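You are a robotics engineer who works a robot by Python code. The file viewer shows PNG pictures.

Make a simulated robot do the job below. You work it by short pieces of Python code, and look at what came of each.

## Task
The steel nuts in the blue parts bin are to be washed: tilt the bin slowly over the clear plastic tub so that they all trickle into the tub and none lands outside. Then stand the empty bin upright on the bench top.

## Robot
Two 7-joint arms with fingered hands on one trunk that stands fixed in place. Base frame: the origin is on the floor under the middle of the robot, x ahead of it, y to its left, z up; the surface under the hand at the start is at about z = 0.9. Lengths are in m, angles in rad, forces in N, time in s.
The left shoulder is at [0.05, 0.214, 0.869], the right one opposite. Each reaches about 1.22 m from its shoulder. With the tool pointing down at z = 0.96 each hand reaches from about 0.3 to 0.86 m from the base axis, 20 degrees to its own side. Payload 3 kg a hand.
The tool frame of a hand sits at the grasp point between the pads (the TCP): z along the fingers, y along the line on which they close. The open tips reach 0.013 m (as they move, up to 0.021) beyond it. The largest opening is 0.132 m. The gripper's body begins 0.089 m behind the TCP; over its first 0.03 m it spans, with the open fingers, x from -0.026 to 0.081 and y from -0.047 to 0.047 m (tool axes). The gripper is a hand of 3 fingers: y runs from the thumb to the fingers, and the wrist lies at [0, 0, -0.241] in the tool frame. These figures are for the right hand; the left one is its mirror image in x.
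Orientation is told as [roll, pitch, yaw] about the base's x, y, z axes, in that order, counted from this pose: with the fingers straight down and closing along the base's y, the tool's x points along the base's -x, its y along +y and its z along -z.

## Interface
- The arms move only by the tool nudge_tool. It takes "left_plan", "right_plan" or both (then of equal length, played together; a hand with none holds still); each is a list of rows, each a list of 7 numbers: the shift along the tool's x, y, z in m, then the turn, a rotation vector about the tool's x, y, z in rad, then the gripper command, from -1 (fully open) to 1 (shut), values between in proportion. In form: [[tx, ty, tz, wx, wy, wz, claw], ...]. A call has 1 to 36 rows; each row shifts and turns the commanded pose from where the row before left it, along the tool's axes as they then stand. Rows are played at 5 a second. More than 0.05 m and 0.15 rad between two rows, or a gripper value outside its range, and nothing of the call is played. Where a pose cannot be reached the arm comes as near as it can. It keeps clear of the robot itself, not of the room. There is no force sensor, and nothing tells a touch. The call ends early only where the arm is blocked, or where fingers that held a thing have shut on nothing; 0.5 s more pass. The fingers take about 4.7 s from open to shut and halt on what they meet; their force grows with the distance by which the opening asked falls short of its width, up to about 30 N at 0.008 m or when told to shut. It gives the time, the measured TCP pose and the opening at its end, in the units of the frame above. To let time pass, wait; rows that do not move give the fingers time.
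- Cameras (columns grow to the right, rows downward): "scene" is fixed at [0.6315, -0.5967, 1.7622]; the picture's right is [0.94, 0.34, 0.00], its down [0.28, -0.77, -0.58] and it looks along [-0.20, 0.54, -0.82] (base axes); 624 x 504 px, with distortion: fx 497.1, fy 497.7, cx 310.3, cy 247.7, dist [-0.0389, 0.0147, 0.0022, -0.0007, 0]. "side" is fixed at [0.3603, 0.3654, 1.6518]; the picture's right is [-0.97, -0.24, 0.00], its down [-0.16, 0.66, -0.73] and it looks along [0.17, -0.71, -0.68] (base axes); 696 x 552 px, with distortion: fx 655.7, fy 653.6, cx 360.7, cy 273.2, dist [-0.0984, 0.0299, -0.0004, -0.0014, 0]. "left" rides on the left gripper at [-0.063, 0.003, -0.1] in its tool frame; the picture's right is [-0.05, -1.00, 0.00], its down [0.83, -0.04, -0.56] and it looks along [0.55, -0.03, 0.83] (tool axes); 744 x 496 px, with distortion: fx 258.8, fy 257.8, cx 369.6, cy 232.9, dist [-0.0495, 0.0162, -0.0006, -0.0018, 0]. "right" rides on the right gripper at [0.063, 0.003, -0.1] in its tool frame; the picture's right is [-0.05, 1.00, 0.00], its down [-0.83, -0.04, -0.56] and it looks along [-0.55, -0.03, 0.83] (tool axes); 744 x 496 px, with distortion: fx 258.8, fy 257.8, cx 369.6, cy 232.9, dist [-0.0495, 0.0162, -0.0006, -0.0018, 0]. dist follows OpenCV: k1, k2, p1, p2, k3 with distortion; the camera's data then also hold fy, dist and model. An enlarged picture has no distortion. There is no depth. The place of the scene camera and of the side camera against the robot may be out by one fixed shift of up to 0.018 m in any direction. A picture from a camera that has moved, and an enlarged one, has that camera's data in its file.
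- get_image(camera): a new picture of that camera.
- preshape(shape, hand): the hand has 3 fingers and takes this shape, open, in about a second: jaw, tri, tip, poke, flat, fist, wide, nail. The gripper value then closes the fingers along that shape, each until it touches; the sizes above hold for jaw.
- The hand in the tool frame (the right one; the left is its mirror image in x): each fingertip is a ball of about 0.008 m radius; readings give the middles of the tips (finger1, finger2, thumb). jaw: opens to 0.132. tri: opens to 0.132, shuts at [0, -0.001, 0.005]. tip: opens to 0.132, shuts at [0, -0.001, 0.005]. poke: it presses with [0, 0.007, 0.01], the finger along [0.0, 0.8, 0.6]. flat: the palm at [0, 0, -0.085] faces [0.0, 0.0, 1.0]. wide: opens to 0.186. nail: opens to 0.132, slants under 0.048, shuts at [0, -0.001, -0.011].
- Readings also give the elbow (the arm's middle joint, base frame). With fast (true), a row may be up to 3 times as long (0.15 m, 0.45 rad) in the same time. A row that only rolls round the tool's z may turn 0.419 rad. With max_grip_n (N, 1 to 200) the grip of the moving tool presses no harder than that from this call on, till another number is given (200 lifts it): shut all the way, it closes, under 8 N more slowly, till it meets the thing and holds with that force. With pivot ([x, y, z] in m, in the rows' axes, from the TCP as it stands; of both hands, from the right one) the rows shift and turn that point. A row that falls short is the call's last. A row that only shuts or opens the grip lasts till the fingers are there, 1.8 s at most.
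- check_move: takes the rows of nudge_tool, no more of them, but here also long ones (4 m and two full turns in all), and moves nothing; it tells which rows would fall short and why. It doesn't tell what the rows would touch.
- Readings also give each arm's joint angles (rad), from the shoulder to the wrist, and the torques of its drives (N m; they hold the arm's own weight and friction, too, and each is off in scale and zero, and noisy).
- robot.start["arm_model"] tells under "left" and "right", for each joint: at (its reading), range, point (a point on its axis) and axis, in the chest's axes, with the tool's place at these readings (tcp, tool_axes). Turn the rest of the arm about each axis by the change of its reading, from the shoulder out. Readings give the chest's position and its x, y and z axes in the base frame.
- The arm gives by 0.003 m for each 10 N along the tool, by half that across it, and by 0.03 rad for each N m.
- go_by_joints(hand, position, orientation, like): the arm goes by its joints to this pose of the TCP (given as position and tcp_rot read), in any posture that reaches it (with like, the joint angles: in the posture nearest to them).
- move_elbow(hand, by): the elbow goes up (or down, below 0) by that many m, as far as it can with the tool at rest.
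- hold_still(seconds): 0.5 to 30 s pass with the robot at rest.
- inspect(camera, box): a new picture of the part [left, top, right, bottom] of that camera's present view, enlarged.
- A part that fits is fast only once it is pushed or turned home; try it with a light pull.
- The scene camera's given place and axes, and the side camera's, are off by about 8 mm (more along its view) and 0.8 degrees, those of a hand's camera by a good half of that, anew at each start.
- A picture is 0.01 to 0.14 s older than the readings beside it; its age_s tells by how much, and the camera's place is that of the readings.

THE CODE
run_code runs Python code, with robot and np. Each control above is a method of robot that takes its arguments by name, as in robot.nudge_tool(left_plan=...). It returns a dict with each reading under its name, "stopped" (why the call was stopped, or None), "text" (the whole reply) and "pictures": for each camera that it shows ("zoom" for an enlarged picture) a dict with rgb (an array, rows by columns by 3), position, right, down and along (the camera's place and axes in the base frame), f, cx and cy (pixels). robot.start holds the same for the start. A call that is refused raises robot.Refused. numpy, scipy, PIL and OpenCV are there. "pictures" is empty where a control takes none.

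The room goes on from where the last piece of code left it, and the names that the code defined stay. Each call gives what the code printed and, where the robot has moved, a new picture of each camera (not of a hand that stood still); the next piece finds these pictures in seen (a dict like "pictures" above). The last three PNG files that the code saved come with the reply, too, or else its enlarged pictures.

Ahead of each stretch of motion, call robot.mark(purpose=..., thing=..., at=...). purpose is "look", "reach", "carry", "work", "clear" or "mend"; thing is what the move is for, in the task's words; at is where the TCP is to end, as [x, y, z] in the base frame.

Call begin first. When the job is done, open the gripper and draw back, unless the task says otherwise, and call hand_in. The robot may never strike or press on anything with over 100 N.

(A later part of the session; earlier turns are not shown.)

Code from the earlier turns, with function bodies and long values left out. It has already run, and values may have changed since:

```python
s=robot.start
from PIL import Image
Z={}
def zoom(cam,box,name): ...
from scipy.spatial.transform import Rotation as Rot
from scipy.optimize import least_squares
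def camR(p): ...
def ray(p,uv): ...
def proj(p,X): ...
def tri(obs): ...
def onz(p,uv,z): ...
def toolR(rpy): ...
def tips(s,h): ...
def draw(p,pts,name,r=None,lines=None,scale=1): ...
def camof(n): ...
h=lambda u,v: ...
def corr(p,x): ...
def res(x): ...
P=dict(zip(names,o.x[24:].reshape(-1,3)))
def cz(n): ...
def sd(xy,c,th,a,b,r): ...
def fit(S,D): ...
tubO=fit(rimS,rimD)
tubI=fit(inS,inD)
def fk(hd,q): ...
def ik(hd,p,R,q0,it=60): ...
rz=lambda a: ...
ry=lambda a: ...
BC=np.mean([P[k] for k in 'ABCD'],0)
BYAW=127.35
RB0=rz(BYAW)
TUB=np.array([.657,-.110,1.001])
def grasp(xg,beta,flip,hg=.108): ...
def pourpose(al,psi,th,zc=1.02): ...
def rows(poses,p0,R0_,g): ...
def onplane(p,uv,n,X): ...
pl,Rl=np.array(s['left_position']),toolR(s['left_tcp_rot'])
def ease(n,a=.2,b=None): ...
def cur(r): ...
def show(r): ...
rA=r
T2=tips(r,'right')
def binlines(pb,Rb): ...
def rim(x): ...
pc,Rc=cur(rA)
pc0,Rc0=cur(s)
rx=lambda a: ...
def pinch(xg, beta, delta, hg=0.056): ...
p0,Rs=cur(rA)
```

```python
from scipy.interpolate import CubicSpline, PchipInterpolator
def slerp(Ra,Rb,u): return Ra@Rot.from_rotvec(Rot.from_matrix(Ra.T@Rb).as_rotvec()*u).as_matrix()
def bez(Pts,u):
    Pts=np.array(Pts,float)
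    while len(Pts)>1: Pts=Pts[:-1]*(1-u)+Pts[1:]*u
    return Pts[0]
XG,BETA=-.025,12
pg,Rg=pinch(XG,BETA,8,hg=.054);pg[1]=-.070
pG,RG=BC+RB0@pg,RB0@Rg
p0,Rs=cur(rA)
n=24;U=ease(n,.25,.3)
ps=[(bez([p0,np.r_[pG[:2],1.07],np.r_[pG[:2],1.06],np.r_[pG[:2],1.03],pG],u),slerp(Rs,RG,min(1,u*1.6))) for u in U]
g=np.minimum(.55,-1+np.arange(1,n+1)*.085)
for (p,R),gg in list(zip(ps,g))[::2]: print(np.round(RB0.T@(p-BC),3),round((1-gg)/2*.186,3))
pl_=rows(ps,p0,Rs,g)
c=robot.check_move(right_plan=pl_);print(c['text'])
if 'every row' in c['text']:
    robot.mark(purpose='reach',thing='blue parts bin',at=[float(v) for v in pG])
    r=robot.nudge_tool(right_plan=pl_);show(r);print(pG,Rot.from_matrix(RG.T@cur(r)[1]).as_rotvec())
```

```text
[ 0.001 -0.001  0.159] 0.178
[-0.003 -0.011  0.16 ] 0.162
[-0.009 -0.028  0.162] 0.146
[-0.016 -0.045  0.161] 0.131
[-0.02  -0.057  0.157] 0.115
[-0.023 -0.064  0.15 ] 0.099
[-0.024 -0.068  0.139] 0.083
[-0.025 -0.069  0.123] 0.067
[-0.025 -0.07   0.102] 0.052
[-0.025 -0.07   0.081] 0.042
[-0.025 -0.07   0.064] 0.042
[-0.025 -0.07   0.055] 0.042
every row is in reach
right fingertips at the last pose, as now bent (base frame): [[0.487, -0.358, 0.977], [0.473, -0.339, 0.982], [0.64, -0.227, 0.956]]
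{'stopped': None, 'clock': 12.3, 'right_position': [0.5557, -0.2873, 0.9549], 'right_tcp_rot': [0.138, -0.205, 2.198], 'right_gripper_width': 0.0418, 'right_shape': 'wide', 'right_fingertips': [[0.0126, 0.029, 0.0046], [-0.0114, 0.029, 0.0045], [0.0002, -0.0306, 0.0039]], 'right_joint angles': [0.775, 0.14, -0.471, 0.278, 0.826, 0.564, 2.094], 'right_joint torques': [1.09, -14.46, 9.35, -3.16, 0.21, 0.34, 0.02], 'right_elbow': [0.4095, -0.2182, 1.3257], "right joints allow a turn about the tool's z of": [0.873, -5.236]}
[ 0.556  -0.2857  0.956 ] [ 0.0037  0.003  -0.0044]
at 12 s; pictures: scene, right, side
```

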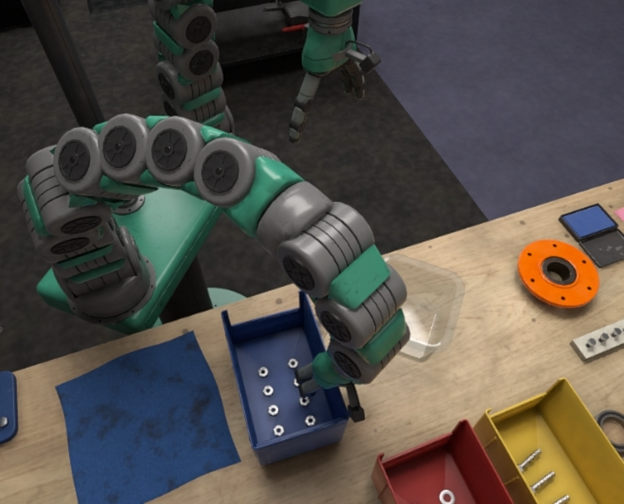

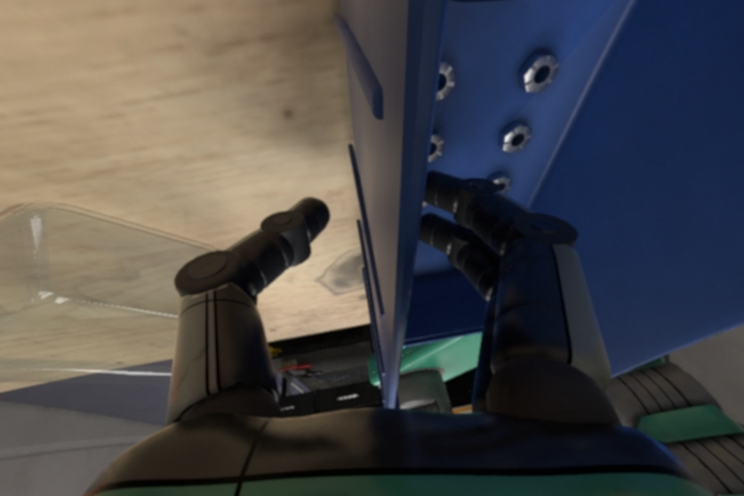

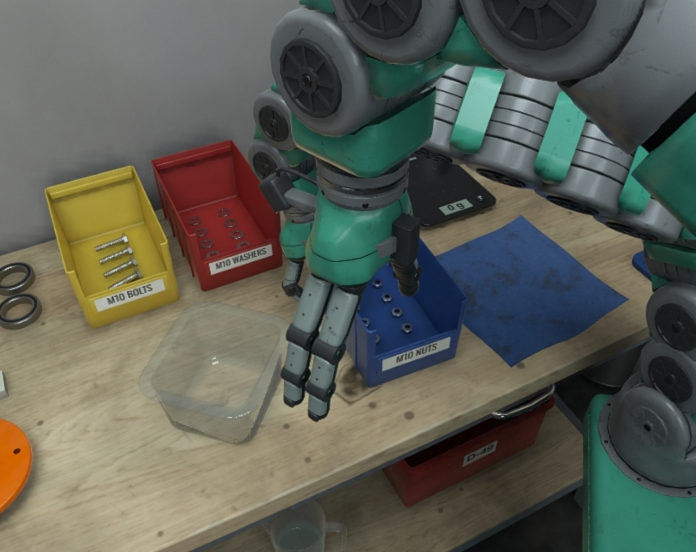

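```python
r=robot.nudge_tool(right_plan=[[0,0,0,0,0,0,1.0],[0,0,0,0,0,0,1.0]]);show(r)
pC,RC=pG.copy(),RG.copy()   # commanded pose
rG=r
```

```text
{'stopped': None, 'clock': 14.5, 'right_position': [0.5554, -0.2873, 0.9544], 'right_tcp_rot': [0.14, -0.205, 2.198], 'right_gripper_width': 0.0013, 'right_shape': 'wide', 'right_fingertips': [[0.0124, 0.0066, 0.0042], [-0.0116, 0.0067, 0.0034], [0.0002, -0.0067, 0.0032]], 'right_joint angles': [0.775, 0.138, -0.473, 0.279, 0.827, 0.564, 2.094], 'right_joint torques': [1.31, -16.13, 10.05, -3.45, 0.08, 0.65, 0.03], 'right_elbow': [0.4095, -0.2182, 1.3257], "right joints allow a turn about the tool's z of": [0.873, -5.236]}
at 15 s; pictures: scene, right, side
```

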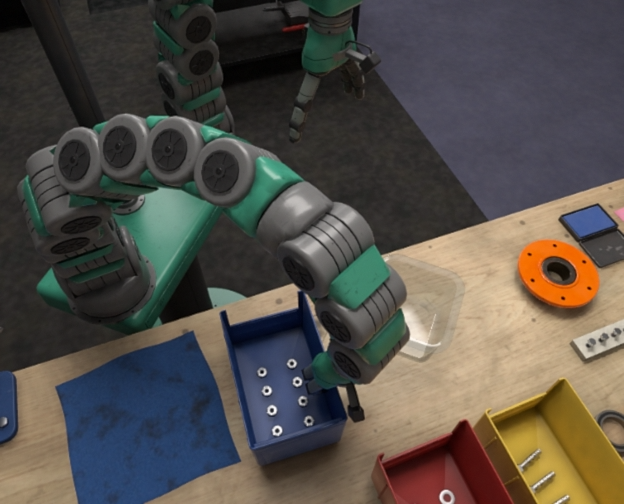

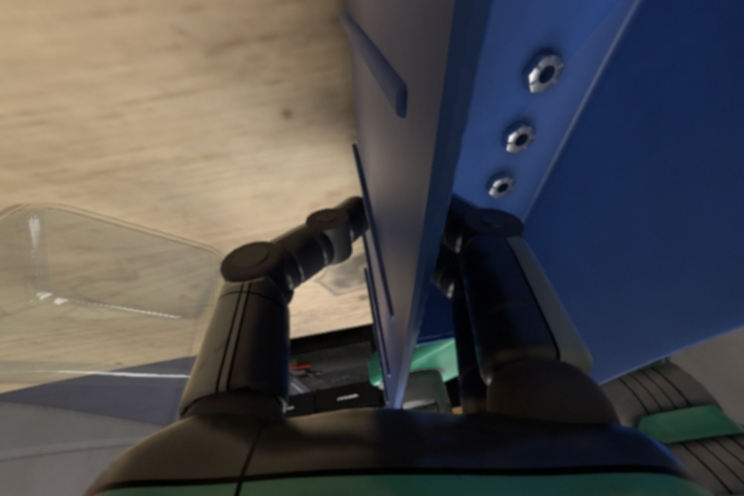

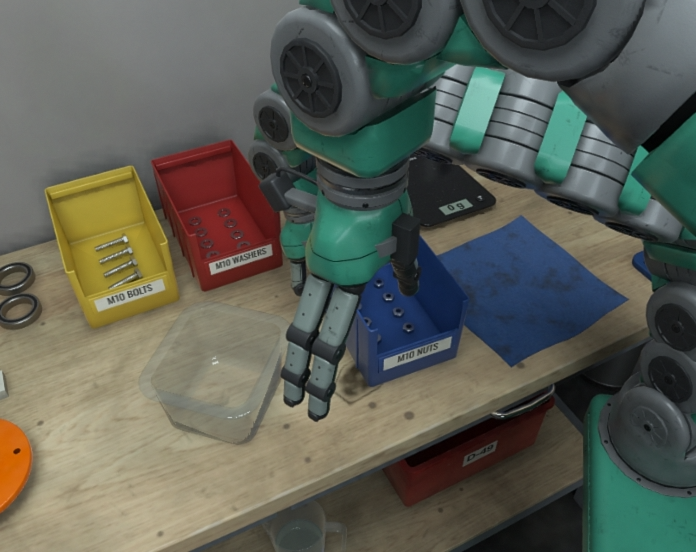

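```python
def go(ps,g=1.0,**kw):
    global pC,RC,r
    pl_=rows(ps,pC,RC,g)
    c=robot.check_move(right_plan=pl_)
    if 'every row' not in c['text']: print('NOT MOVED',c['text']);return False
    r=robot.nudge_tool(right_plan=pl_,**kw);show(r)
    pC,RC=ps[-1]
    print('err',cur(r)[0]-pC,Rot.from_matrix(RC.T@cur(r)[1]).as_rotvec())
    return r['stopped'] is None
pL=pC+np.array([-.012,0,.06])
robot.mark(purpose='carry',thing='blue parts bin',at=[float(v) for v in pL])
go([(bez([pC,pC+[0,0,.03],pL],u),RC) for u in ease(10,.35,.25)])
```

```text
{'stopped': None, 'clock': 16.8, 'right_position': [0.5439, -0.2869, 1.0138], 'right_tcp_rot': [0.136, -0.205, 2.198], 'right_gripper_width': 0.0011, 'right_shape': 'wide', 'right_fingertips': [[0.0124, 0.0066, 0.0042], [-0.011, 0.007, 0.0048], [0.0002, -0.0067, 0.0032]], 'right_joint angles': [0.791, 0.119, -0.436, 0.26, 0.789, 0.607, 2.105], 'right_joint torques': [1.7, -18.12, 11.47, -5.6, -0.12, 1.13, 0.03], 'right_elbow': [0.39, -0.2168, 1.3632], "right joints allow a turn about the tool's z of": [0.873, -5.236]}
err [-0.0001 -0.0012 -0.0022] [ 0.0057  0.003  -0.0044]
at 17 s; pictures: scene, right, side
```

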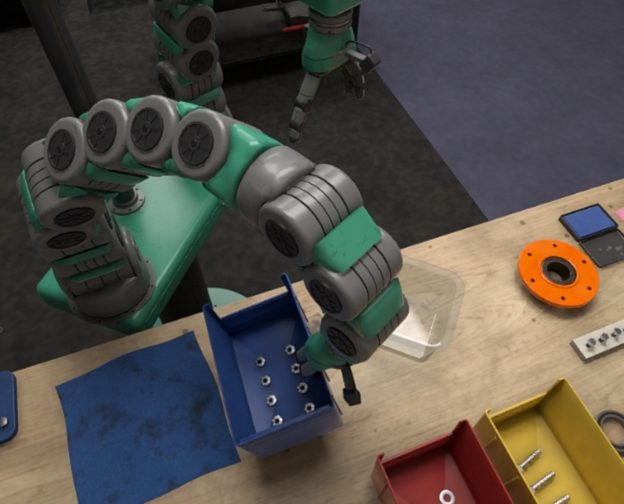

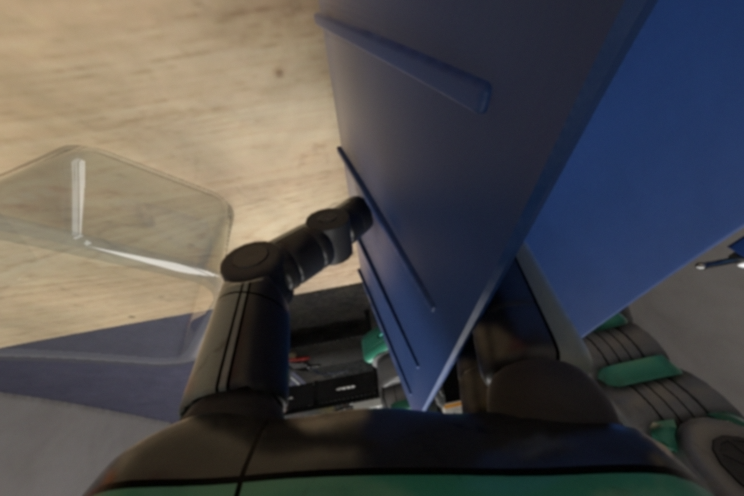

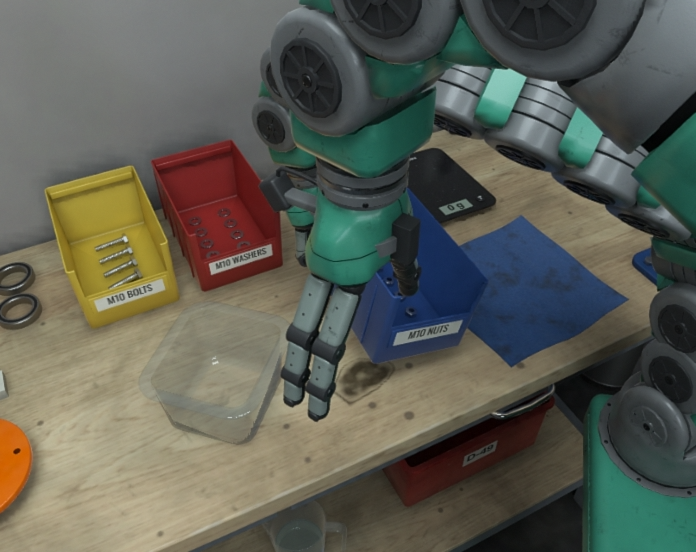

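```python
MB={k:RB0.T@(P[k]-BC) for k in ['A','B','C','D','lipA','lipB']+['n%d'%i for i in range(1,9)]}
MB['bA']=np.array([.1120,.069,.001]);MB['bB']=np.array([.1115,-.069,.001]);MB['bC']=np.array([-.112,.069,.001]);MB['bD']=np.array([-.112,-.069,.001])
def fitpose(obs,pb,Rb):
    def f(x):
        R=Rot.from_rotvec(x[3:]).as_matrix()@Rb;p=pb+x[:3]
        return np.concatenate([(proj(cz(c),p+R@MB[k])[0]-uv)*Z[camof(c)]['f']/Z[c]['f'] for c,k,uv in obs])
    o=least_squares(f,np.zeros(6),loss='soft_l1');R=Rot.from_rotvec(o.x[3:]).as_matrix()@Rb;p=pb+o.x[:3]
    print('res',np.round(o.fun,1));report(p,R);return p,R
def report(p,R):
    pt,Rt=cur(r);gb=R.T@[0,0,-1]
    print('tcp in bin',R.T@(pt-p),'delta,-beta,twist',Rot.from_matrix(R.T@Rt@np.diag([-1.,1,-1])).as_euler('XYZ',degrees=True))
    print('tilt',np.degrees(np.arccos(-gb[2])),'psi',np.degrees(np.arctan2(gb[1],gb[0])),'al',np.degrees(np.arctan2(R[1,2],R[0,2]))%360,'A',p+R@MB['A'],'lipA',p+R@MB['lipA'])
Z['r_L']=seen['right']
zoom('scene',[185,260,365,470],'s_L');zoom('side',[345,220,505,375],'d_L')
```

```text
s_L (503, 624, 3) {'position': array([ 0.6315, -0.5967,  1.7622]), 'right': array([0.9398, 0.3418, 0.    ]), 'down': array([ 0.2792, -0.7678, -0.5767]), 'along': array([-0.1971,  0.542 , -0.817 ]), 'f': 1185.0, 'cx': 396.5, 'cy': -29.4, 'age_s': 0.045}
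d_L (549, 696, 3) {'position': array([0.3603, 0.3654, 1.6518]), 'right': array([-0.9719, -0.2353,  0.    ]), 'down': array([-0.1601,  0.6611, -0.733 ]), 'along': array([ 0.1725, -0.7124, -0.6802]), 'f': 2299.5, 'cx': 120.3, 'cy': 188.1, 'age_s': 0.029}
at 17 s; pictures: s_L.png, d_L.png
```

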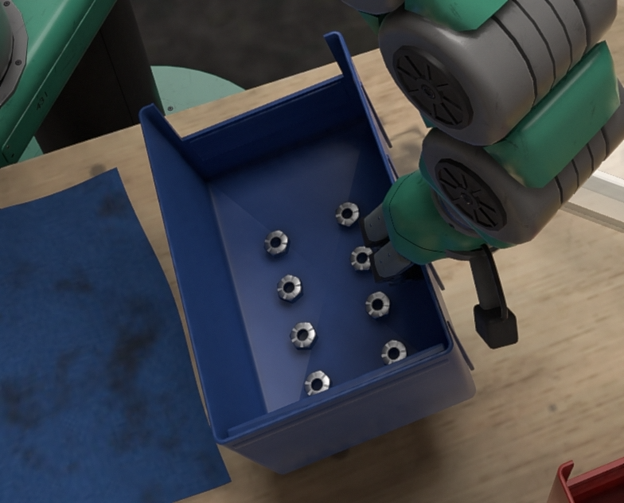

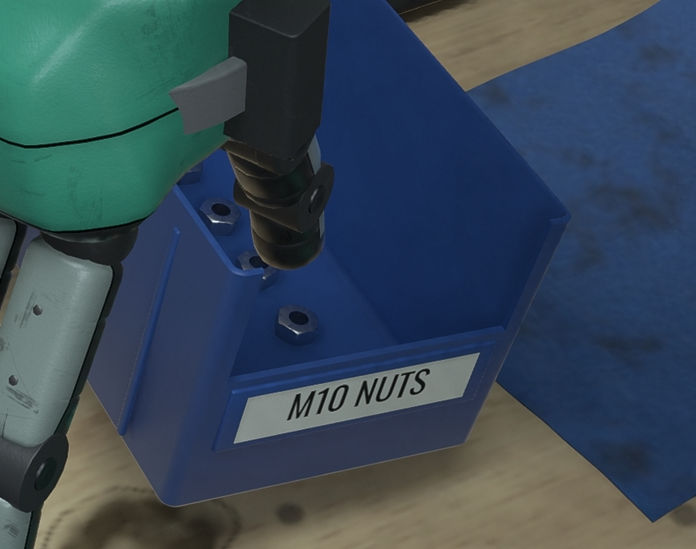

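```python
pb,Rb=fitpose([('s_L','A',(141,110)),('s_L','B',(337,33)),('s_L','C',(221,443)),('s_L','D',(451,348)),('s_L','lipA',(182,138)),('s_L','lipB',(343,73)),
('d_L','A',(568,215)),('d_L','B',(238,273)),('d_L','lipA',(503,326)),('d_L','lipB',(230,377)),('d_L','bB',(170,505)),('d_L','bA',(466,441))],BC+[0,0,.05],RB0)
pt,Rt=cur(r);pg1,Rg1=Rb.T@(pt-pb),Rb.T@Rt
print([np.round(pb+Rb@MB[k],3) for k in['bA','bB','bC','bD']])
ribs=lambda p,R:[np.linspace([x,-.0715,.002],[x,-.074,.106],8)@R.T+p for x in(.075,.017,-.041,-.099)]
def front(cam,Ls): 
    out=[]
    for L in Ls:
        c=(L-cam['position'])@camR(cam);ok=(c[:,2]>.005)&(np.hypot(c[:,0],c[:,1])<2*c[:,2])
        out+=[L[i:i+2] for i in range(len(L)-1) if ok[i] and ok[i+1]]
    return out
draw(cz('r_L'),[],'a',lines=front(cz('r_L'),binlines(pb,Rb)+ribs(pb,Rb)+[rim(tubO),rim(tubI)]),scale=2)
```

```text
res [ 0.4 -0.3  0.2 -0.2 -0.1  0.2 -0.1 -0.3 -0.1  0.2 -1.1  0.5 -0.1 -0.3 -0.2  0.   0.4 -0.1  0.1 -0.4 -0.4  0.5 -0.2  0.3]
tcp in bin [-0.0252 -0.0714  0.0524] delta,-beta,twist [ 19.191  -12.5195  -1.0422]
tilt 11.789485887990026 psi 87.41298623613814 al 216.09658040655052 A [ 0.3353 -0.2739  1.0541] lipA [ 0.3517 -0.262   1.0014]
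[array([ 0.36 , -0.26 ,  0.934]), array([ 0.465, -0.175,  0.962]), array([ 0.499, -0.435,  0.936]), array([ 0.605, -0.35 ,  0.964])]
at 17 s; pictures: a.png
```

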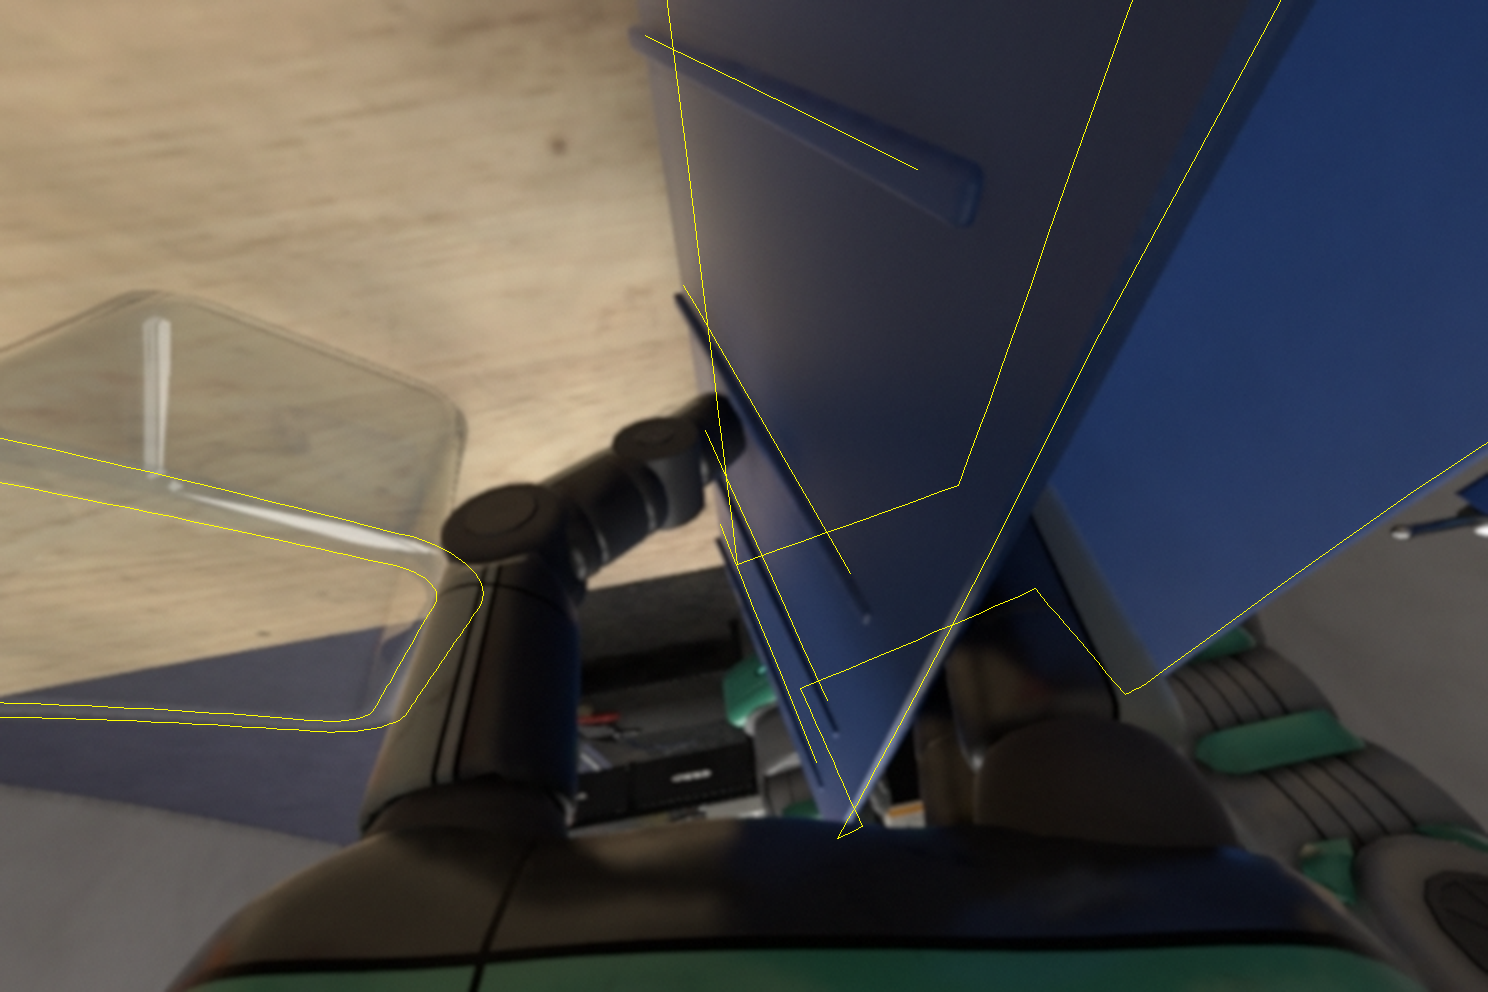

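```python
from scipy.spatial import cKDTree
def boxpts(lo,hi,st=.005):
    g=[np.linspace(a,b,max(2,int((b-a)/st)+1)) for a,b in zip(lo,hi)];X=np.stack(np.meshgrid(*g,indexing='ij'),-1).reshape(-1,3)
    return X[(np.isclose(X,lo)|np.isclose(X,hi)).any(1)]
BP=boxpts([-.116,-.074,0],[.116,.074,.125])
HP=np.vstack([boxpts([-.028,-.055,-.14],[.028,.055,-.03],.01),boxpts([-.07,-.015,-.165],[.09,.02,-.095],.01),boxpts([-.06,-.06,-.29],[.06,.06,-.17],.01)])
ro,ri=rim(tubO),rim(tubI)
tubT=cKDTree(np.vstack([ro,ri,rim((tubO+tubI)/2)]+[ri-[0,0,d] for d in np.arange(.01,.1,.01)]))
rc=np.array([.722,-.345,.902])+.115*np.array([np.cos(np.radians(-48.5)),np.sin(np.radians(-48.5)),0])
yc=np.array([.858,-.228,.902])+.115*np.array([np.cos(np.radians(-49)),np.sin(np.radians(-49)),0])
othT=cKDTree(np.vstack([BP@rz(131.5).T+rc,BP@rz(131).T+yc]))
def clear(pb,Rb,pt,Rt):
    B=BP@Rb.T+pb;H=HP@Rt.T+pt
    return np.round([tubT.query(B)[0].min(),othT.query(B,distance_upper_bound=.1)[0].min(),B[:,2].min()-.902,tubT.query(H)[0].min(),othT.query(H,distance_upper_bound=.1)[0].min(),H[:,2].min()-.902],3)
CP=np.array([.114,.070,.097]);AL,PSI=222,42
def Rp(th,al=None,psi=None): return rz(AL if al is None else al)@ry(th)@rz(-(PSI if psi is None else psi))
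TGT=TUB+rz(AL)@[0,.008,0]
def overtub(th,zlow,**k):
    R=Rp(th,**k);p=TGT-R@CP;p[2]+=zlow-(BP@R.T+p)[:,2].min();return p,R
pbE,RbE=overtub(45,1.03);ptE,RtE=pbE+RbE@pg1,RbE@Rg1
print(ptE)
U=ease(36,.2,.2)
ps=[(bez([pC,pC+[-.025,.0,.12],ptE+[-.13,-.09,0],ptE],u),slerp(RC,RtE,u**1.25)) for u in U]
for p,R in ps[1::3]+ps[-1:]:
    Rb_=R@Rg1.T;pb_=p-Rb_@pg1;gb=Rb_.T@[0,0,-1]
    print(np.round(p,3),round(np.degrees(np.arccos(-gb[2]))),round(np.degrees(np.arctan2(gb[1],gb[0]))),clear(pb_,Rb_,p,R))
print(robot.check_move(right_plan=rows(ps,pC,RC,1))['text'])
```

```text
[0.7819 0.0077 1.2101]
[ 0.543 -0.286  1.019] 12 88 [0.087 0.071 0.036 0.064 0.083 0.133]
[ 0.541 -0.284  1.037] 12 85 [0.084 0.073 0.05  0.078   inf 0.152]
[ 0.543 -0.273  1.068] 15 80 [0.076 0.079 0.072 0.102   inf 0.186]
[ 0.553 -0.251  1.099] 18 74 [0.07  0.085 0.093 0.128   inf 0.221]
[ 0.571 -0.221  1.127] 21 69 [0.076 0.086 0.109 0.154   inf 0.252]
[ 0.595 -0.186  1.151] 25 64 [0.08  0.08  0.121 0.18    inf 0.275]
[ 0.625 -0.146  1.171] 28 60 [0.071 0.091 0.129 0.195   inf 0.293]
[ 0.659 -0.106  1.187] 32 55 [0.051   inf 0.134 0.206   inf 0.305]
[ 0.697 -0.066  1.199] 36 51 [0.037   inf 0.135 0.22    inf 0.312]
[ 0.736 -0.028  1.207] 40 47 [0.059   inf 0.134 0.219   inf 0.316]
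[ 0.767 -0.003  1.21 ] 44 44 [0.045   inf 0.13  0.216   inf 0.315]
[0.781 0.007 1.21 ] 45 42 [0.032   inf 0.128 0.216   inf 0.314]
[0.782 0.008 1.21 ] 45 42 [0.031   inf 0.128 0.216   inf 0.314]
every row is in reach
right fingertips at the last pose, as now bent (base frame): [[0.793, 0.001, 1.207], [0.771, 0.003, 1.198], [0.782, 0.014, 1.207]]
at 17 s; pictures: scene, side
```

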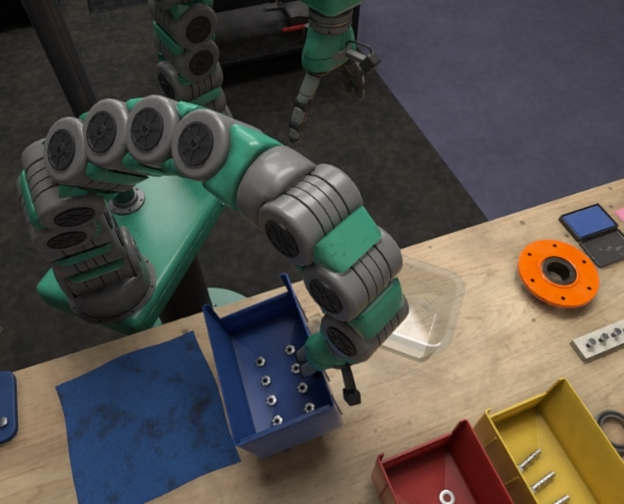

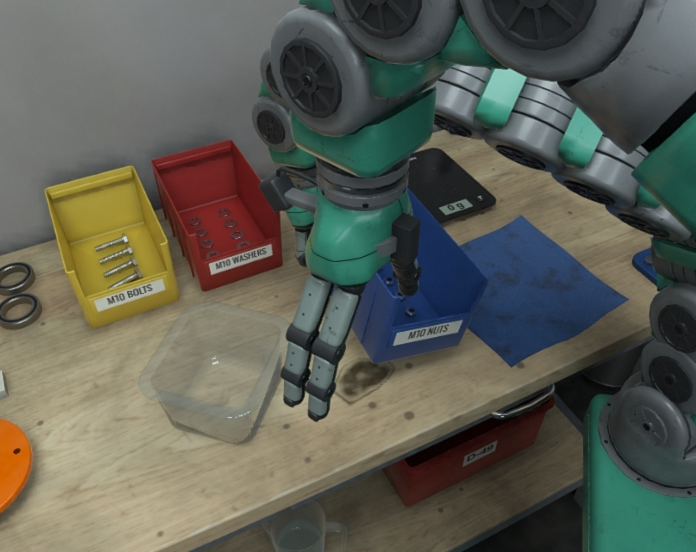

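```python
LT=cKDTree(np.vstack([HP,boxpts([-.028,-.085,-.1],[.028,.085,.013],.01)])*[-1,1,1]@Rl.T+pl)
dl=min(LT.query(BP@(R@Rg1.T).T+p-R@Rg1.T@pg1)[0].min() for p,R in ps);print('to left hand',dl)
carry=list(ps);pLift,RLift=pC.copy(),RC.copy()
if dl>.03:
    robot.mark(purpose='carry',thing='blue parts bin',at=[float(v) for v in ptE])
    go(ps)
```

```text
to left hand 0.06753913464957624
{'stopped': None, 'clock': 24.6, 'right_position': [0.7818, 0.0056, 1.2089], 'right_tcp_rot': [-0.235, 0.33, 3.015], 'right_gripper_width': 0.0009, 'right_shape': 'wide', 'right_fingertips': [[0.0114, 0.0073, 0.0055], [-0.0121, 0.0059, 0.0039], [0.0004, -0.0084, 0.003]], 'right_joint angles': [-0.148, 0.323, -0.049, -0.045, 0.171, 0.651, 1.997], 'right_joint torques': [1.59, -29.73, 2.01, -10.85, 0.26, -2.21, -0.07], 'right_elbow': [0.4709, -0.1169, 1.3592], "right joints allow a turn about the tool's z of": [1.047, -5.061]}
err [-0.0001 -0.0021 -0.0012] [ 0.0013 -0.0081 -0.0041]
at 25 s; pictures: scene, right, side
```

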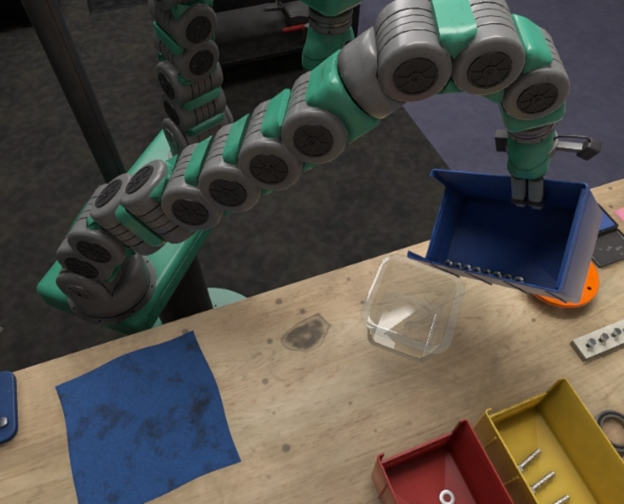

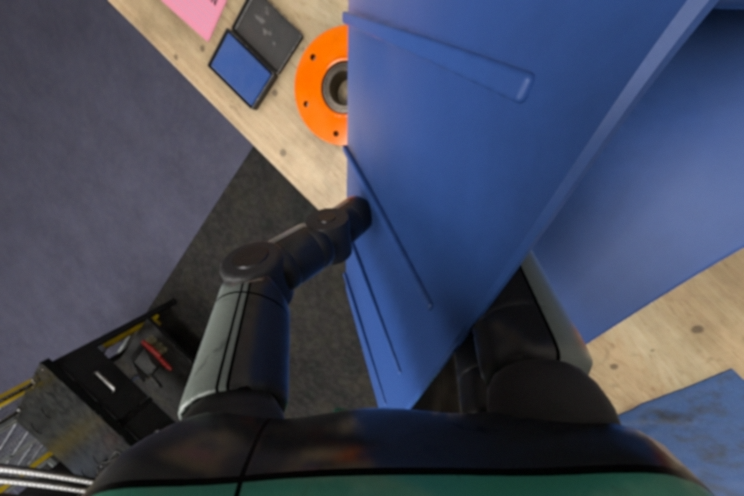

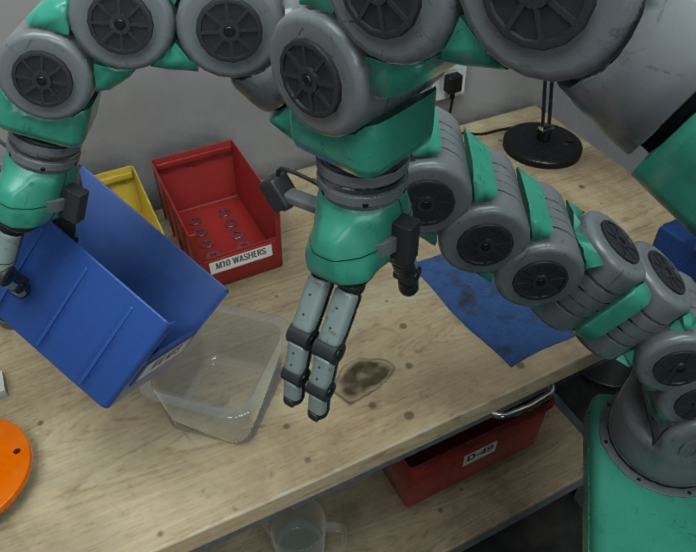

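```python
zoom('scene',[395,155,615,325],'s_1');zoom('side',[50,155,260,420],'d_1')
```

```text
s_1 (503, 624, 3) {'position': array([ 0.6315, -0.5967,  1.7622]), 'right': array([0.9398, 0.3418, 0.    ]), 'down': array([ 0.2792, -0.7678, -0.5767]), 'along': array([-0.1971,  0.542 , -0.817 ]), 'f': 1380.0, 'cx': -235.7, 'cy': 274.6, 'age_s': 0.019}
d_1 (549, 696, 3) {'position': array([0.3603, 0.3654, 1.6518]), 'right': array([-0.9719, -0.2353,  0.    ]), 'down': array([-0.1601,  0.6611, -0.733 ]), 'along': array([ 0.1725, -0.7124, -0.6802]), 'f': 1322.2, 'cx': 760.9, 'cy': 244.5, 'age_s': 0.037}
at 25 s; pictures: s_1.png, d_1.png
```

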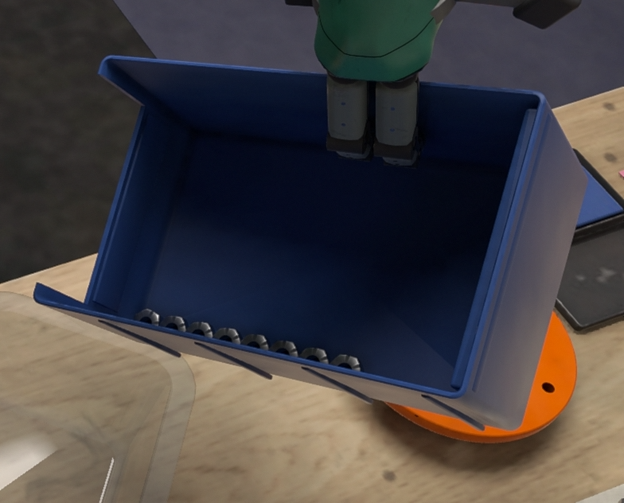

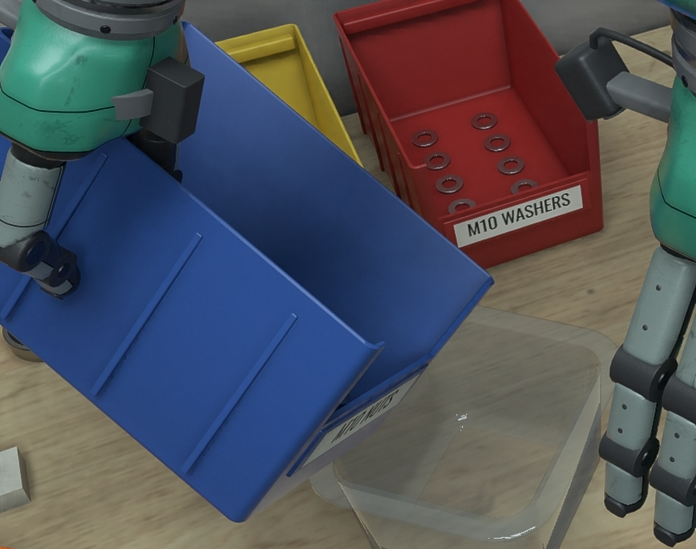

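```python
pt,Rt=cur(r)
pb,Rb=fitpose([('s_1','A',(35,299)),('s_1','B',(107,58)),('s_1','C',(463,395)),('s_1','D',(543,93)),('s_1','lipA',(85,302)),('s_1','lipB',(142,105)),('s_1','bD',(586,176)),('s_1','bC',(521,428)),
('d_1','A',(493,280)),('d_1','B',(376,349)),('d_1','lipA',(429,360)),('d_1','bB',(240,522)),('d_1','C',(187,22))],pbE,RbE)
pg2,Rg2=Rb.T@(pt-pb),Rb.T@Rt
print(clear(pb,Rb,pt,Rt))
```

```text
res [-0.  -0.5 -0.9  0.5 -0.7 -0.2 -1.7  0.5  0.4  0.6 -0.3  0.7  0.4 -0.2 -0.7 -0.6  0.1  0.1 -1.  -0.7  1.1 -2.7 -2.7  0.4 -1.1  0.3]
tcp in bin [-0.0267 -0.0698  0.0513] delta,-beta,twist [ 18.9757 -10.4159   6.8067]
tilt 43.817646971210294 psi 48.683087501954915 al 220.29454686105376 A [ 0.6248 -0.1106  1.1236] lipA [ 0.6545 -0.0782  1.0884]
[0.034   inf 0.13  0.215   inf 0.313]
at 25 s; pictures: none, as the robot has not moved
```

```python
def tiltplan(pb,Rb,th,zlow,n,a=.15,b=.15,off=(0,0),**k):
    pt,Rt=cur(r);pg_,Rg_=Rb.T@(pC-pb),Rb.T@RC     # commanded tool in the measured bin
    pE,RE=overtub(th,zlow,**k);pE=pE+rz(AL)@[off[0],off[1],0]
    c0,c1=pb+Rb@CP,pE+RE@CP;z0=(BP@Rb.T+pb)[:,2].min();out=[];bs=[]
    for u in ease(n,a,b):
        R=slerp(Rb,RE,u);p=c0+(c1-c0)*u-R@CP;p[2]+=z0+(zlow-z0)*u-(BP@R.T+p)[:,2].min()
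        out.append((p+R@pg_,R@Rg_));bs.append((p,R))
    print('min clear',np.min([clear(*b_,*o_) for b_,o_ in list(zip(bs,out))[::-3]],0),'end tcp',out[-1][0])
    return out
ps=tiltplan(pb,Rb,95,1.025,30,psi=42)
robot.mark(purpose='work',thing='blue parts bin, tilted over the clear plastic tub',at=[float(v) for v in ps[-1][0]])
pg2,Rg2=Rb.T@(cur(r)[0]-pb),Rb.T@cur(r)[1]
go(ps)
```

```text
min clear [0.025   inf 0.123 0.193   inf 0.287] end tcp [ 0.6757 -0.0885  1.2346]
{'stopped': None, 'clock': 31.1, 'right_position': [0.676, -0.0912, 1.2328], 'right_tcp_rot': [-1.138, 0.89, 2.522], 'right_gripper_width': 0.0005, 'right_shape': 'wide', 'right_fingertips': [[0.0118, 0.0078, 0.0055], [-0.0119, 0.0036, 0.0034], [0.0004, -0.0084, 0.003]], 'right_joint angles': [-0.157, -0.012, 0.471, 0.506, 0.059, 0.03, 1.15], 'right_joint torques': [0.61, -20.17, -4.15, -8.84, 0.35, -2.49, -0.15], 'right_elbow': [0.2411, -0.369, 1.3655], "right joints allow a turn about the tool's z of": [2.967, -5.411]}
err [ 0.0003 -0.0027 -0.0018] [-0.0015 -0.0035 -0.0022]
at 31 s; pictures: scene, right, side
```

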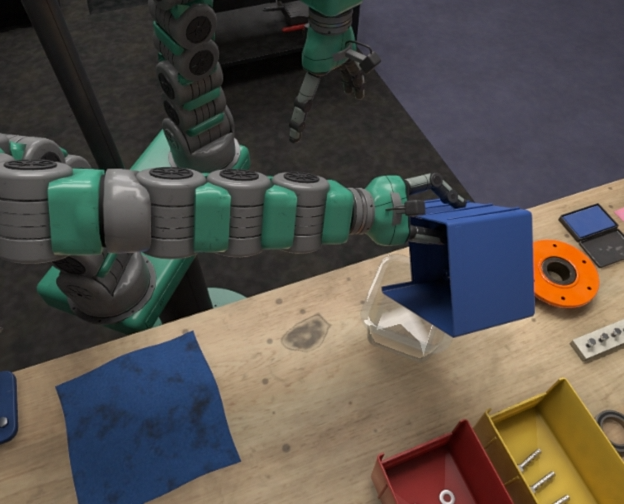

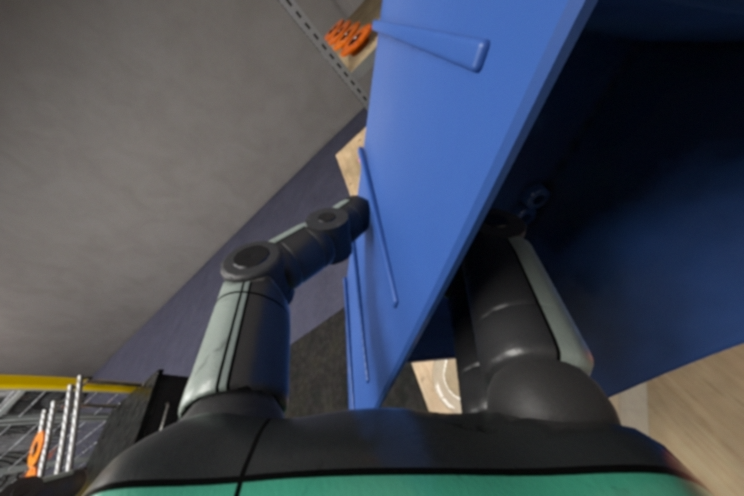

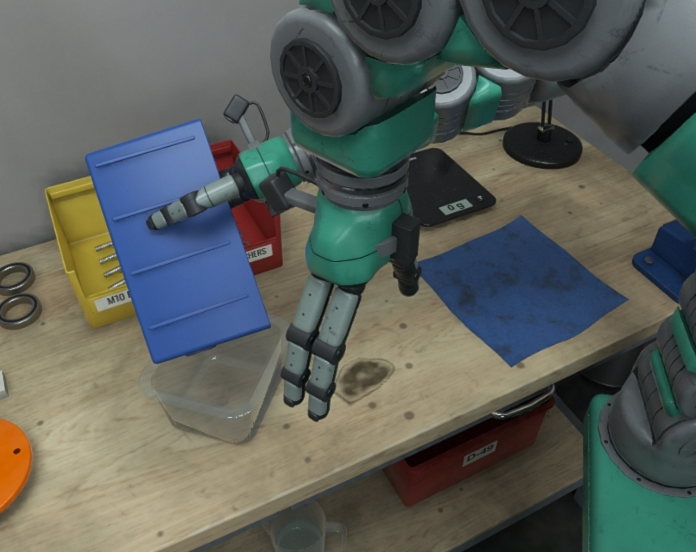

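```python
Z['r_2']=seen['right'];zoom('scene',[355,185,545,365],'s_2');zoom('side',[70,110,300,380],'d_2');zoom('right',[400,130,700,420],'r_2z')
def bright(n,gam=.5):
    Image.fromarray((255*(Z[n]['rgb']/255.)**gam).astype('uint8')).save(n+'.png')
bright('r_2z')
```

```text
s_2 (503, 624, 3) {'position': array([ 0.6315, -0.5967,  1.7622]), 'right': array([0.9398, 0.3418, 0.    ]), 'down': array([ 0.2792, -0.7678, -0.5767]), 'along': array([-0.1971,  0.542 , -0.817 ]), 'f': 1377.8, 'cx': -78.7, 'cy': 176.0, 'age_s': 0.031}
d_2 (549, 696, 3) {'position': array([0.3603, 0.3654, 1.6518]), 'right': array([-0.9719, -0.2353,  0.    ]), 'down': array([-0.1601,  0.6611, -0.733 ]), 'along': array([ 0.1725, -0.7124, -0.6802]), 'f': 1300.4, 'cx': 702.9, 'cy': 332.1, 'age_s': 0.015}
r_2z (500, 744, 3) {'position': array([ 0.6289, -0.1703,  1.3069]), 'right': array([ 0.3052, -0.7305, -0.6109]), 'down': array([-0.8789,  0.0308, -0.4759]), 'along': array([ 0.3665,  0.6823, -0.6327]), 'f': 427.7, 'cx': 63.8, 'cy': 177.1, 'age_s': 0.037}
at 31 s; pictures: s_2.png, d_2.png, r_2z.png
```

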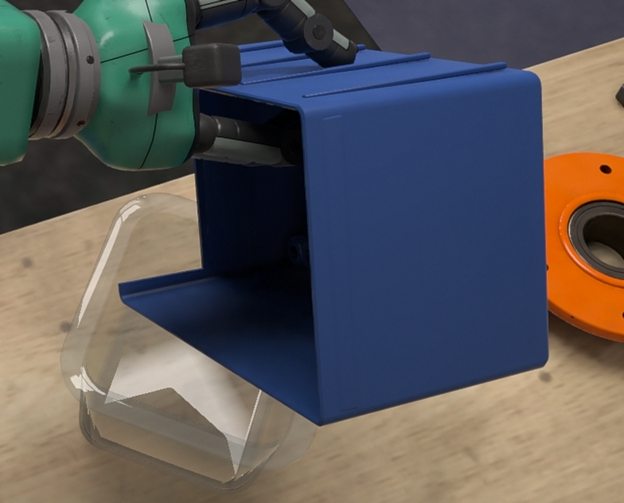

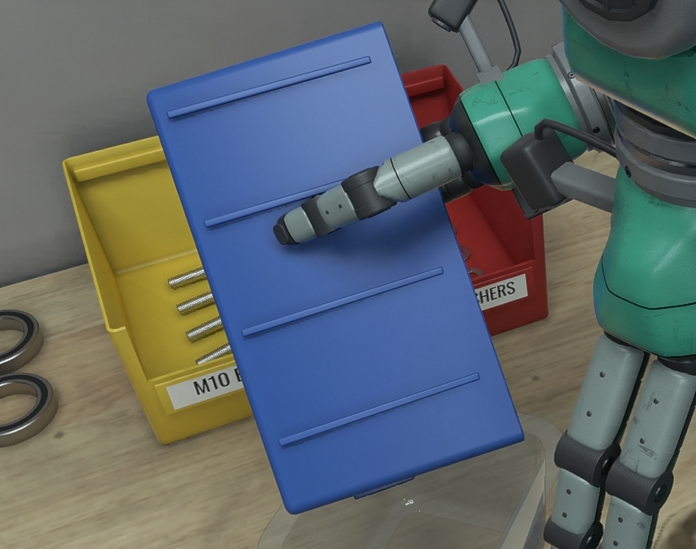

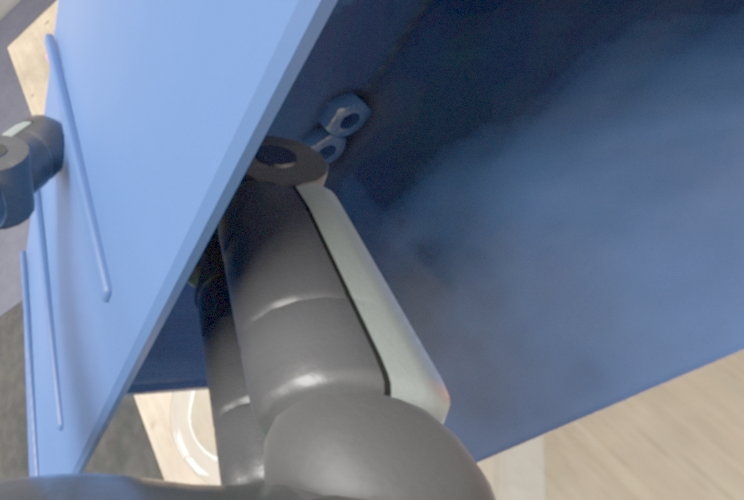

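```python
pt,Rt=cur(r);Rb=Rt@Rg2.T;pb=pt-Rb@pg2
pb,Rb=fitpose([('s_2','A',(121,301)),('s_2','C',(321,425)),('s_2','D',(302,108)),('s_2','lipA',(202,268)),('s_2','bD',(539,72)),('s_2','bC',(547,365)),
('d_2','B',(524,439)),('d_2','bB',(289,513)),('d_2','D',(382,22)),('d_2','bD',(148,91))],pb,Rb)
print(clear(pb,Rb,pt,Rt))
draw(cz('r_2'),[],'a',lines=front(cz('r_2'),binlines(pb,Rb)+ribs(pb,Rb)+[rim(tubO),rim(tubI)]),scale=2)
pg3,Rg3=Rb.T@(pt-pb),Rb.T@Rt
e3=Rot.from_matrix(Rg3@np.diag([-1.,1,-1])).as_euler('XYZ',degrees=True)
for al in(215,222,230):
    ps=[]
    for th,dd,zl in [(97,5,1.02),(100,12,1.02),(103,20,1.015),(107,28,1.01),(115,30,1.0),(125,31,.995),(135,31,.995)]:
        p,R=overtub(th,zl,al=al);ps.append((p+R@pg3,R@Rg3@rx(dd)))
    print(al,robot.check_move(right_plan=rows(ps,pC,RC,1))['text'].split('\n')[0])
print(Rot.from_matrix(Rg3@rx(30)@np.diag([-1.,1,-1])).as_euler('XYZ',degrees=True))
```

```text
res [-0.6 -0.5  0.8 -1.5 -1.7  0.2 -0.   0.8  0.   1.3 -0.  -0.7 -0.4 -0.9 -0.3 -0.8  1.1  0.2 -0.7  1.1]
tcp in bin [-0.0254 -0.0685  0.0528] delta,-beta,twist [ 7.7685 -6.6955 10.2798]
tilt 84.92332833949965 psi 46.242758893691956 al 215.26398769152564 A [ 0.6007 -0.1391  1.0418] lipA [ 0.6431 -0.102   1.0437]
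[0.035   inf 0.126 0.191   inf 0.286]
215 every row is in reach
222 every row is in reach
230 every row is in reach
[-22.3018 -10.929    5.5639]
at 31 s; pictures: scene, side, a.png
```

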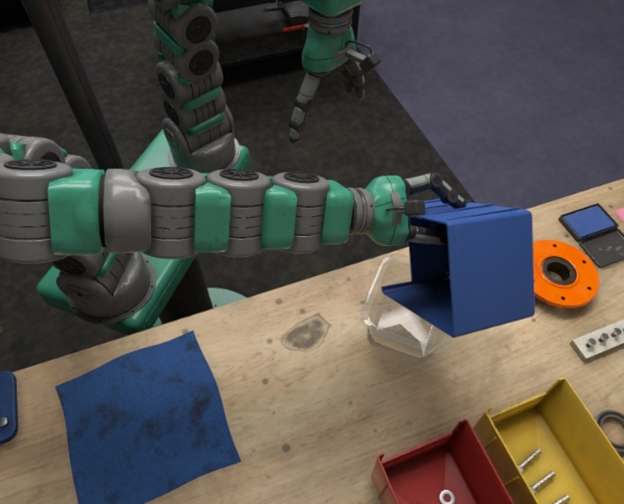

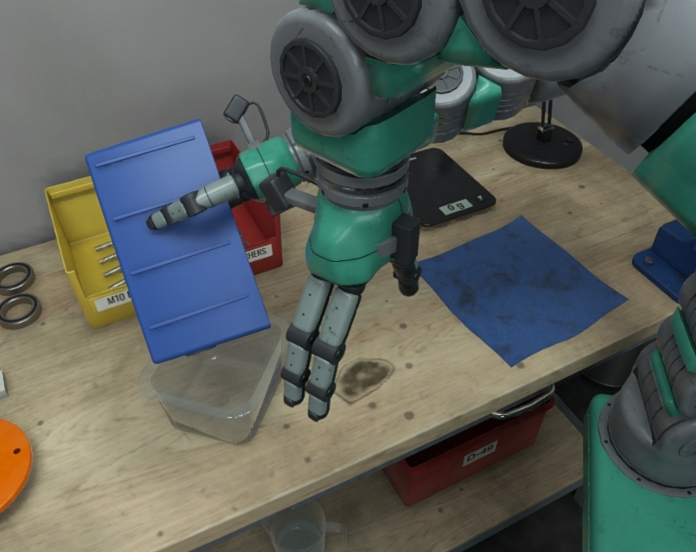

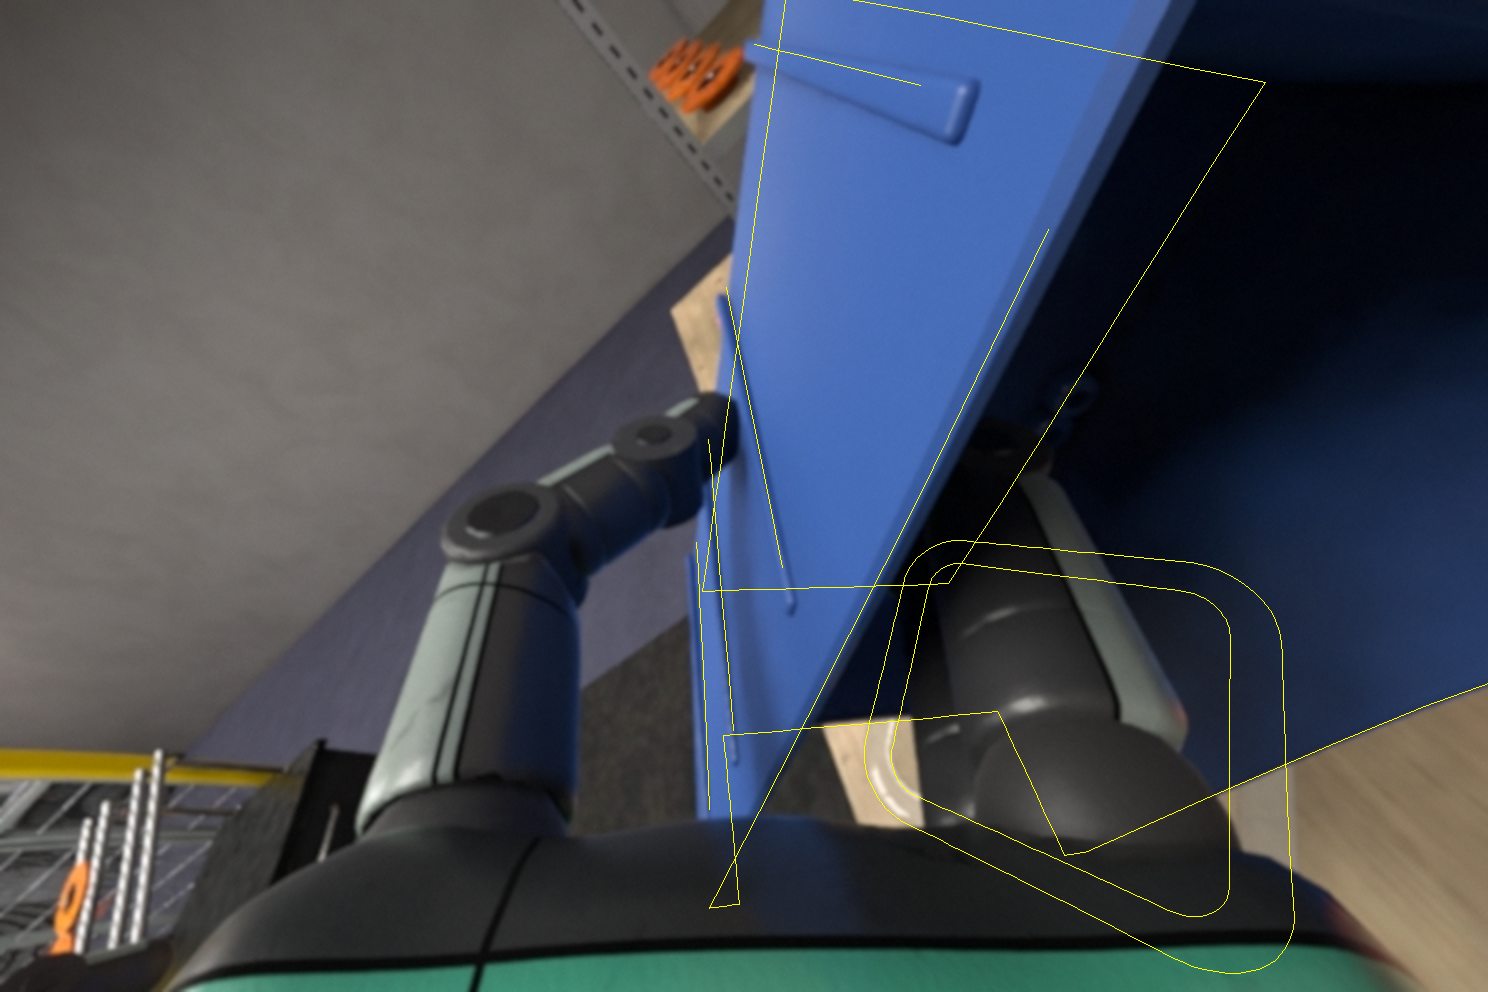

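```python
AL=218;TGT=TUB+rz(AL)@[0,.010,0]
pE=pC+rz(AL)@[-.014,.012,-.002];RE=rz(2)@RC@rx(19)
for nm,R in[('rigid',RE@Rg3.T),('free',rz(2)@Rb)]:
    p=pE-R@(Rb.T@(pC-pb));gb=R.T@[0,0,-1]
    print(nm,np.degrees(np.arccos(-gb[2])),rz(-AL)@(p+R@MB['lipA']-TUB),rz(-AL)@(p+R@MB['A']-TUB),clear(p,R,pE,RE))
robot.mark(purpose='work',thing='blue parts bin, tilted over the clear plastic tub',at=[float(v) for v in pE])
go([(pC+(pE-pC)*u,slerp(RC,RE,u)) for u in ease(14,.2,.2)])
Z['r_3']=robot.get_image(camera='right')['pictures']['right'];zoom('scene',[355,185,565,365],'s_3');zoom('side',[60,110,300,380],'d_3')
```

```text
rigid 96.83009851726064 [-0.0436 -0.0105  0.0382] [0.0079 0.008  0.0246] [0.033   inf 0.121 0.163   inf 0.257]
free 84.92332833949965 [-0.0077 -0.0017  0.0407] [0.0485 0.0035 0.0388] [0.025   inf 0.124 0.163   inf 0.257]
{'stopped': None, 'clock': 34.3, 'right_position': [0.6921, -0.0904, 1.2311], 'right_tcp_rot': [-1.471, 0.894, 2.558], 'right_gripper_width': 0.0007, 'right_shape': 'wide', 'right_fingertips': [[0.0123, 0.0065, 0.0046], [-0.0119, 0.0036, 0.0034], [0.0004, -0.0084, 0.003]], 'right_joint angles': [-0.199, 0.045, 0.614, 0.431, 0.492, 0.19, 0.429], 'right_joint torques': [1.46, -23.29, -6.31, -4.89, 1.88, 1.05, -0.17], 'right_elbow': [0.2933, -0.4158, 1.2914], "right joints allow a turn about the tool's z of": [2.967, -3.491]}
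err [-0.002  -0.0011 -0.0015] [ 0.0007 -0.0043 -0.005 ]
s_3 (503, 624, 3) {'position': array([ 0.6315, -0.5967,  1.7622]), 'right': array([0.9398, 0.3418, 0.    ]), 'down': array([ 0.2792, -0.7678, -0.5767]), 'along': array([-0.1971,  0.542 , -0.817 ]), 'f': 1376.5, 'cx': -106.8, 'cy': 176.0, 'age_s': 0.021}
d_3 (549, 696, 3) {'position': array([0.3603, 0.3654, 1.6518]), 'right': array([-0.9719, -0.2353,  0.    ]), 'down': array([-0.1601,  0.6611, -0.733 ]), 'along': array([ 0.1725, -0.7124, -0.6802]), 'f': 1299.1, 'cx': 713.1, 'cy': 332.1, 'age_s': 0.038}
at 34 s; pictures: scene, right, side, s_3.png, d_3.png
```

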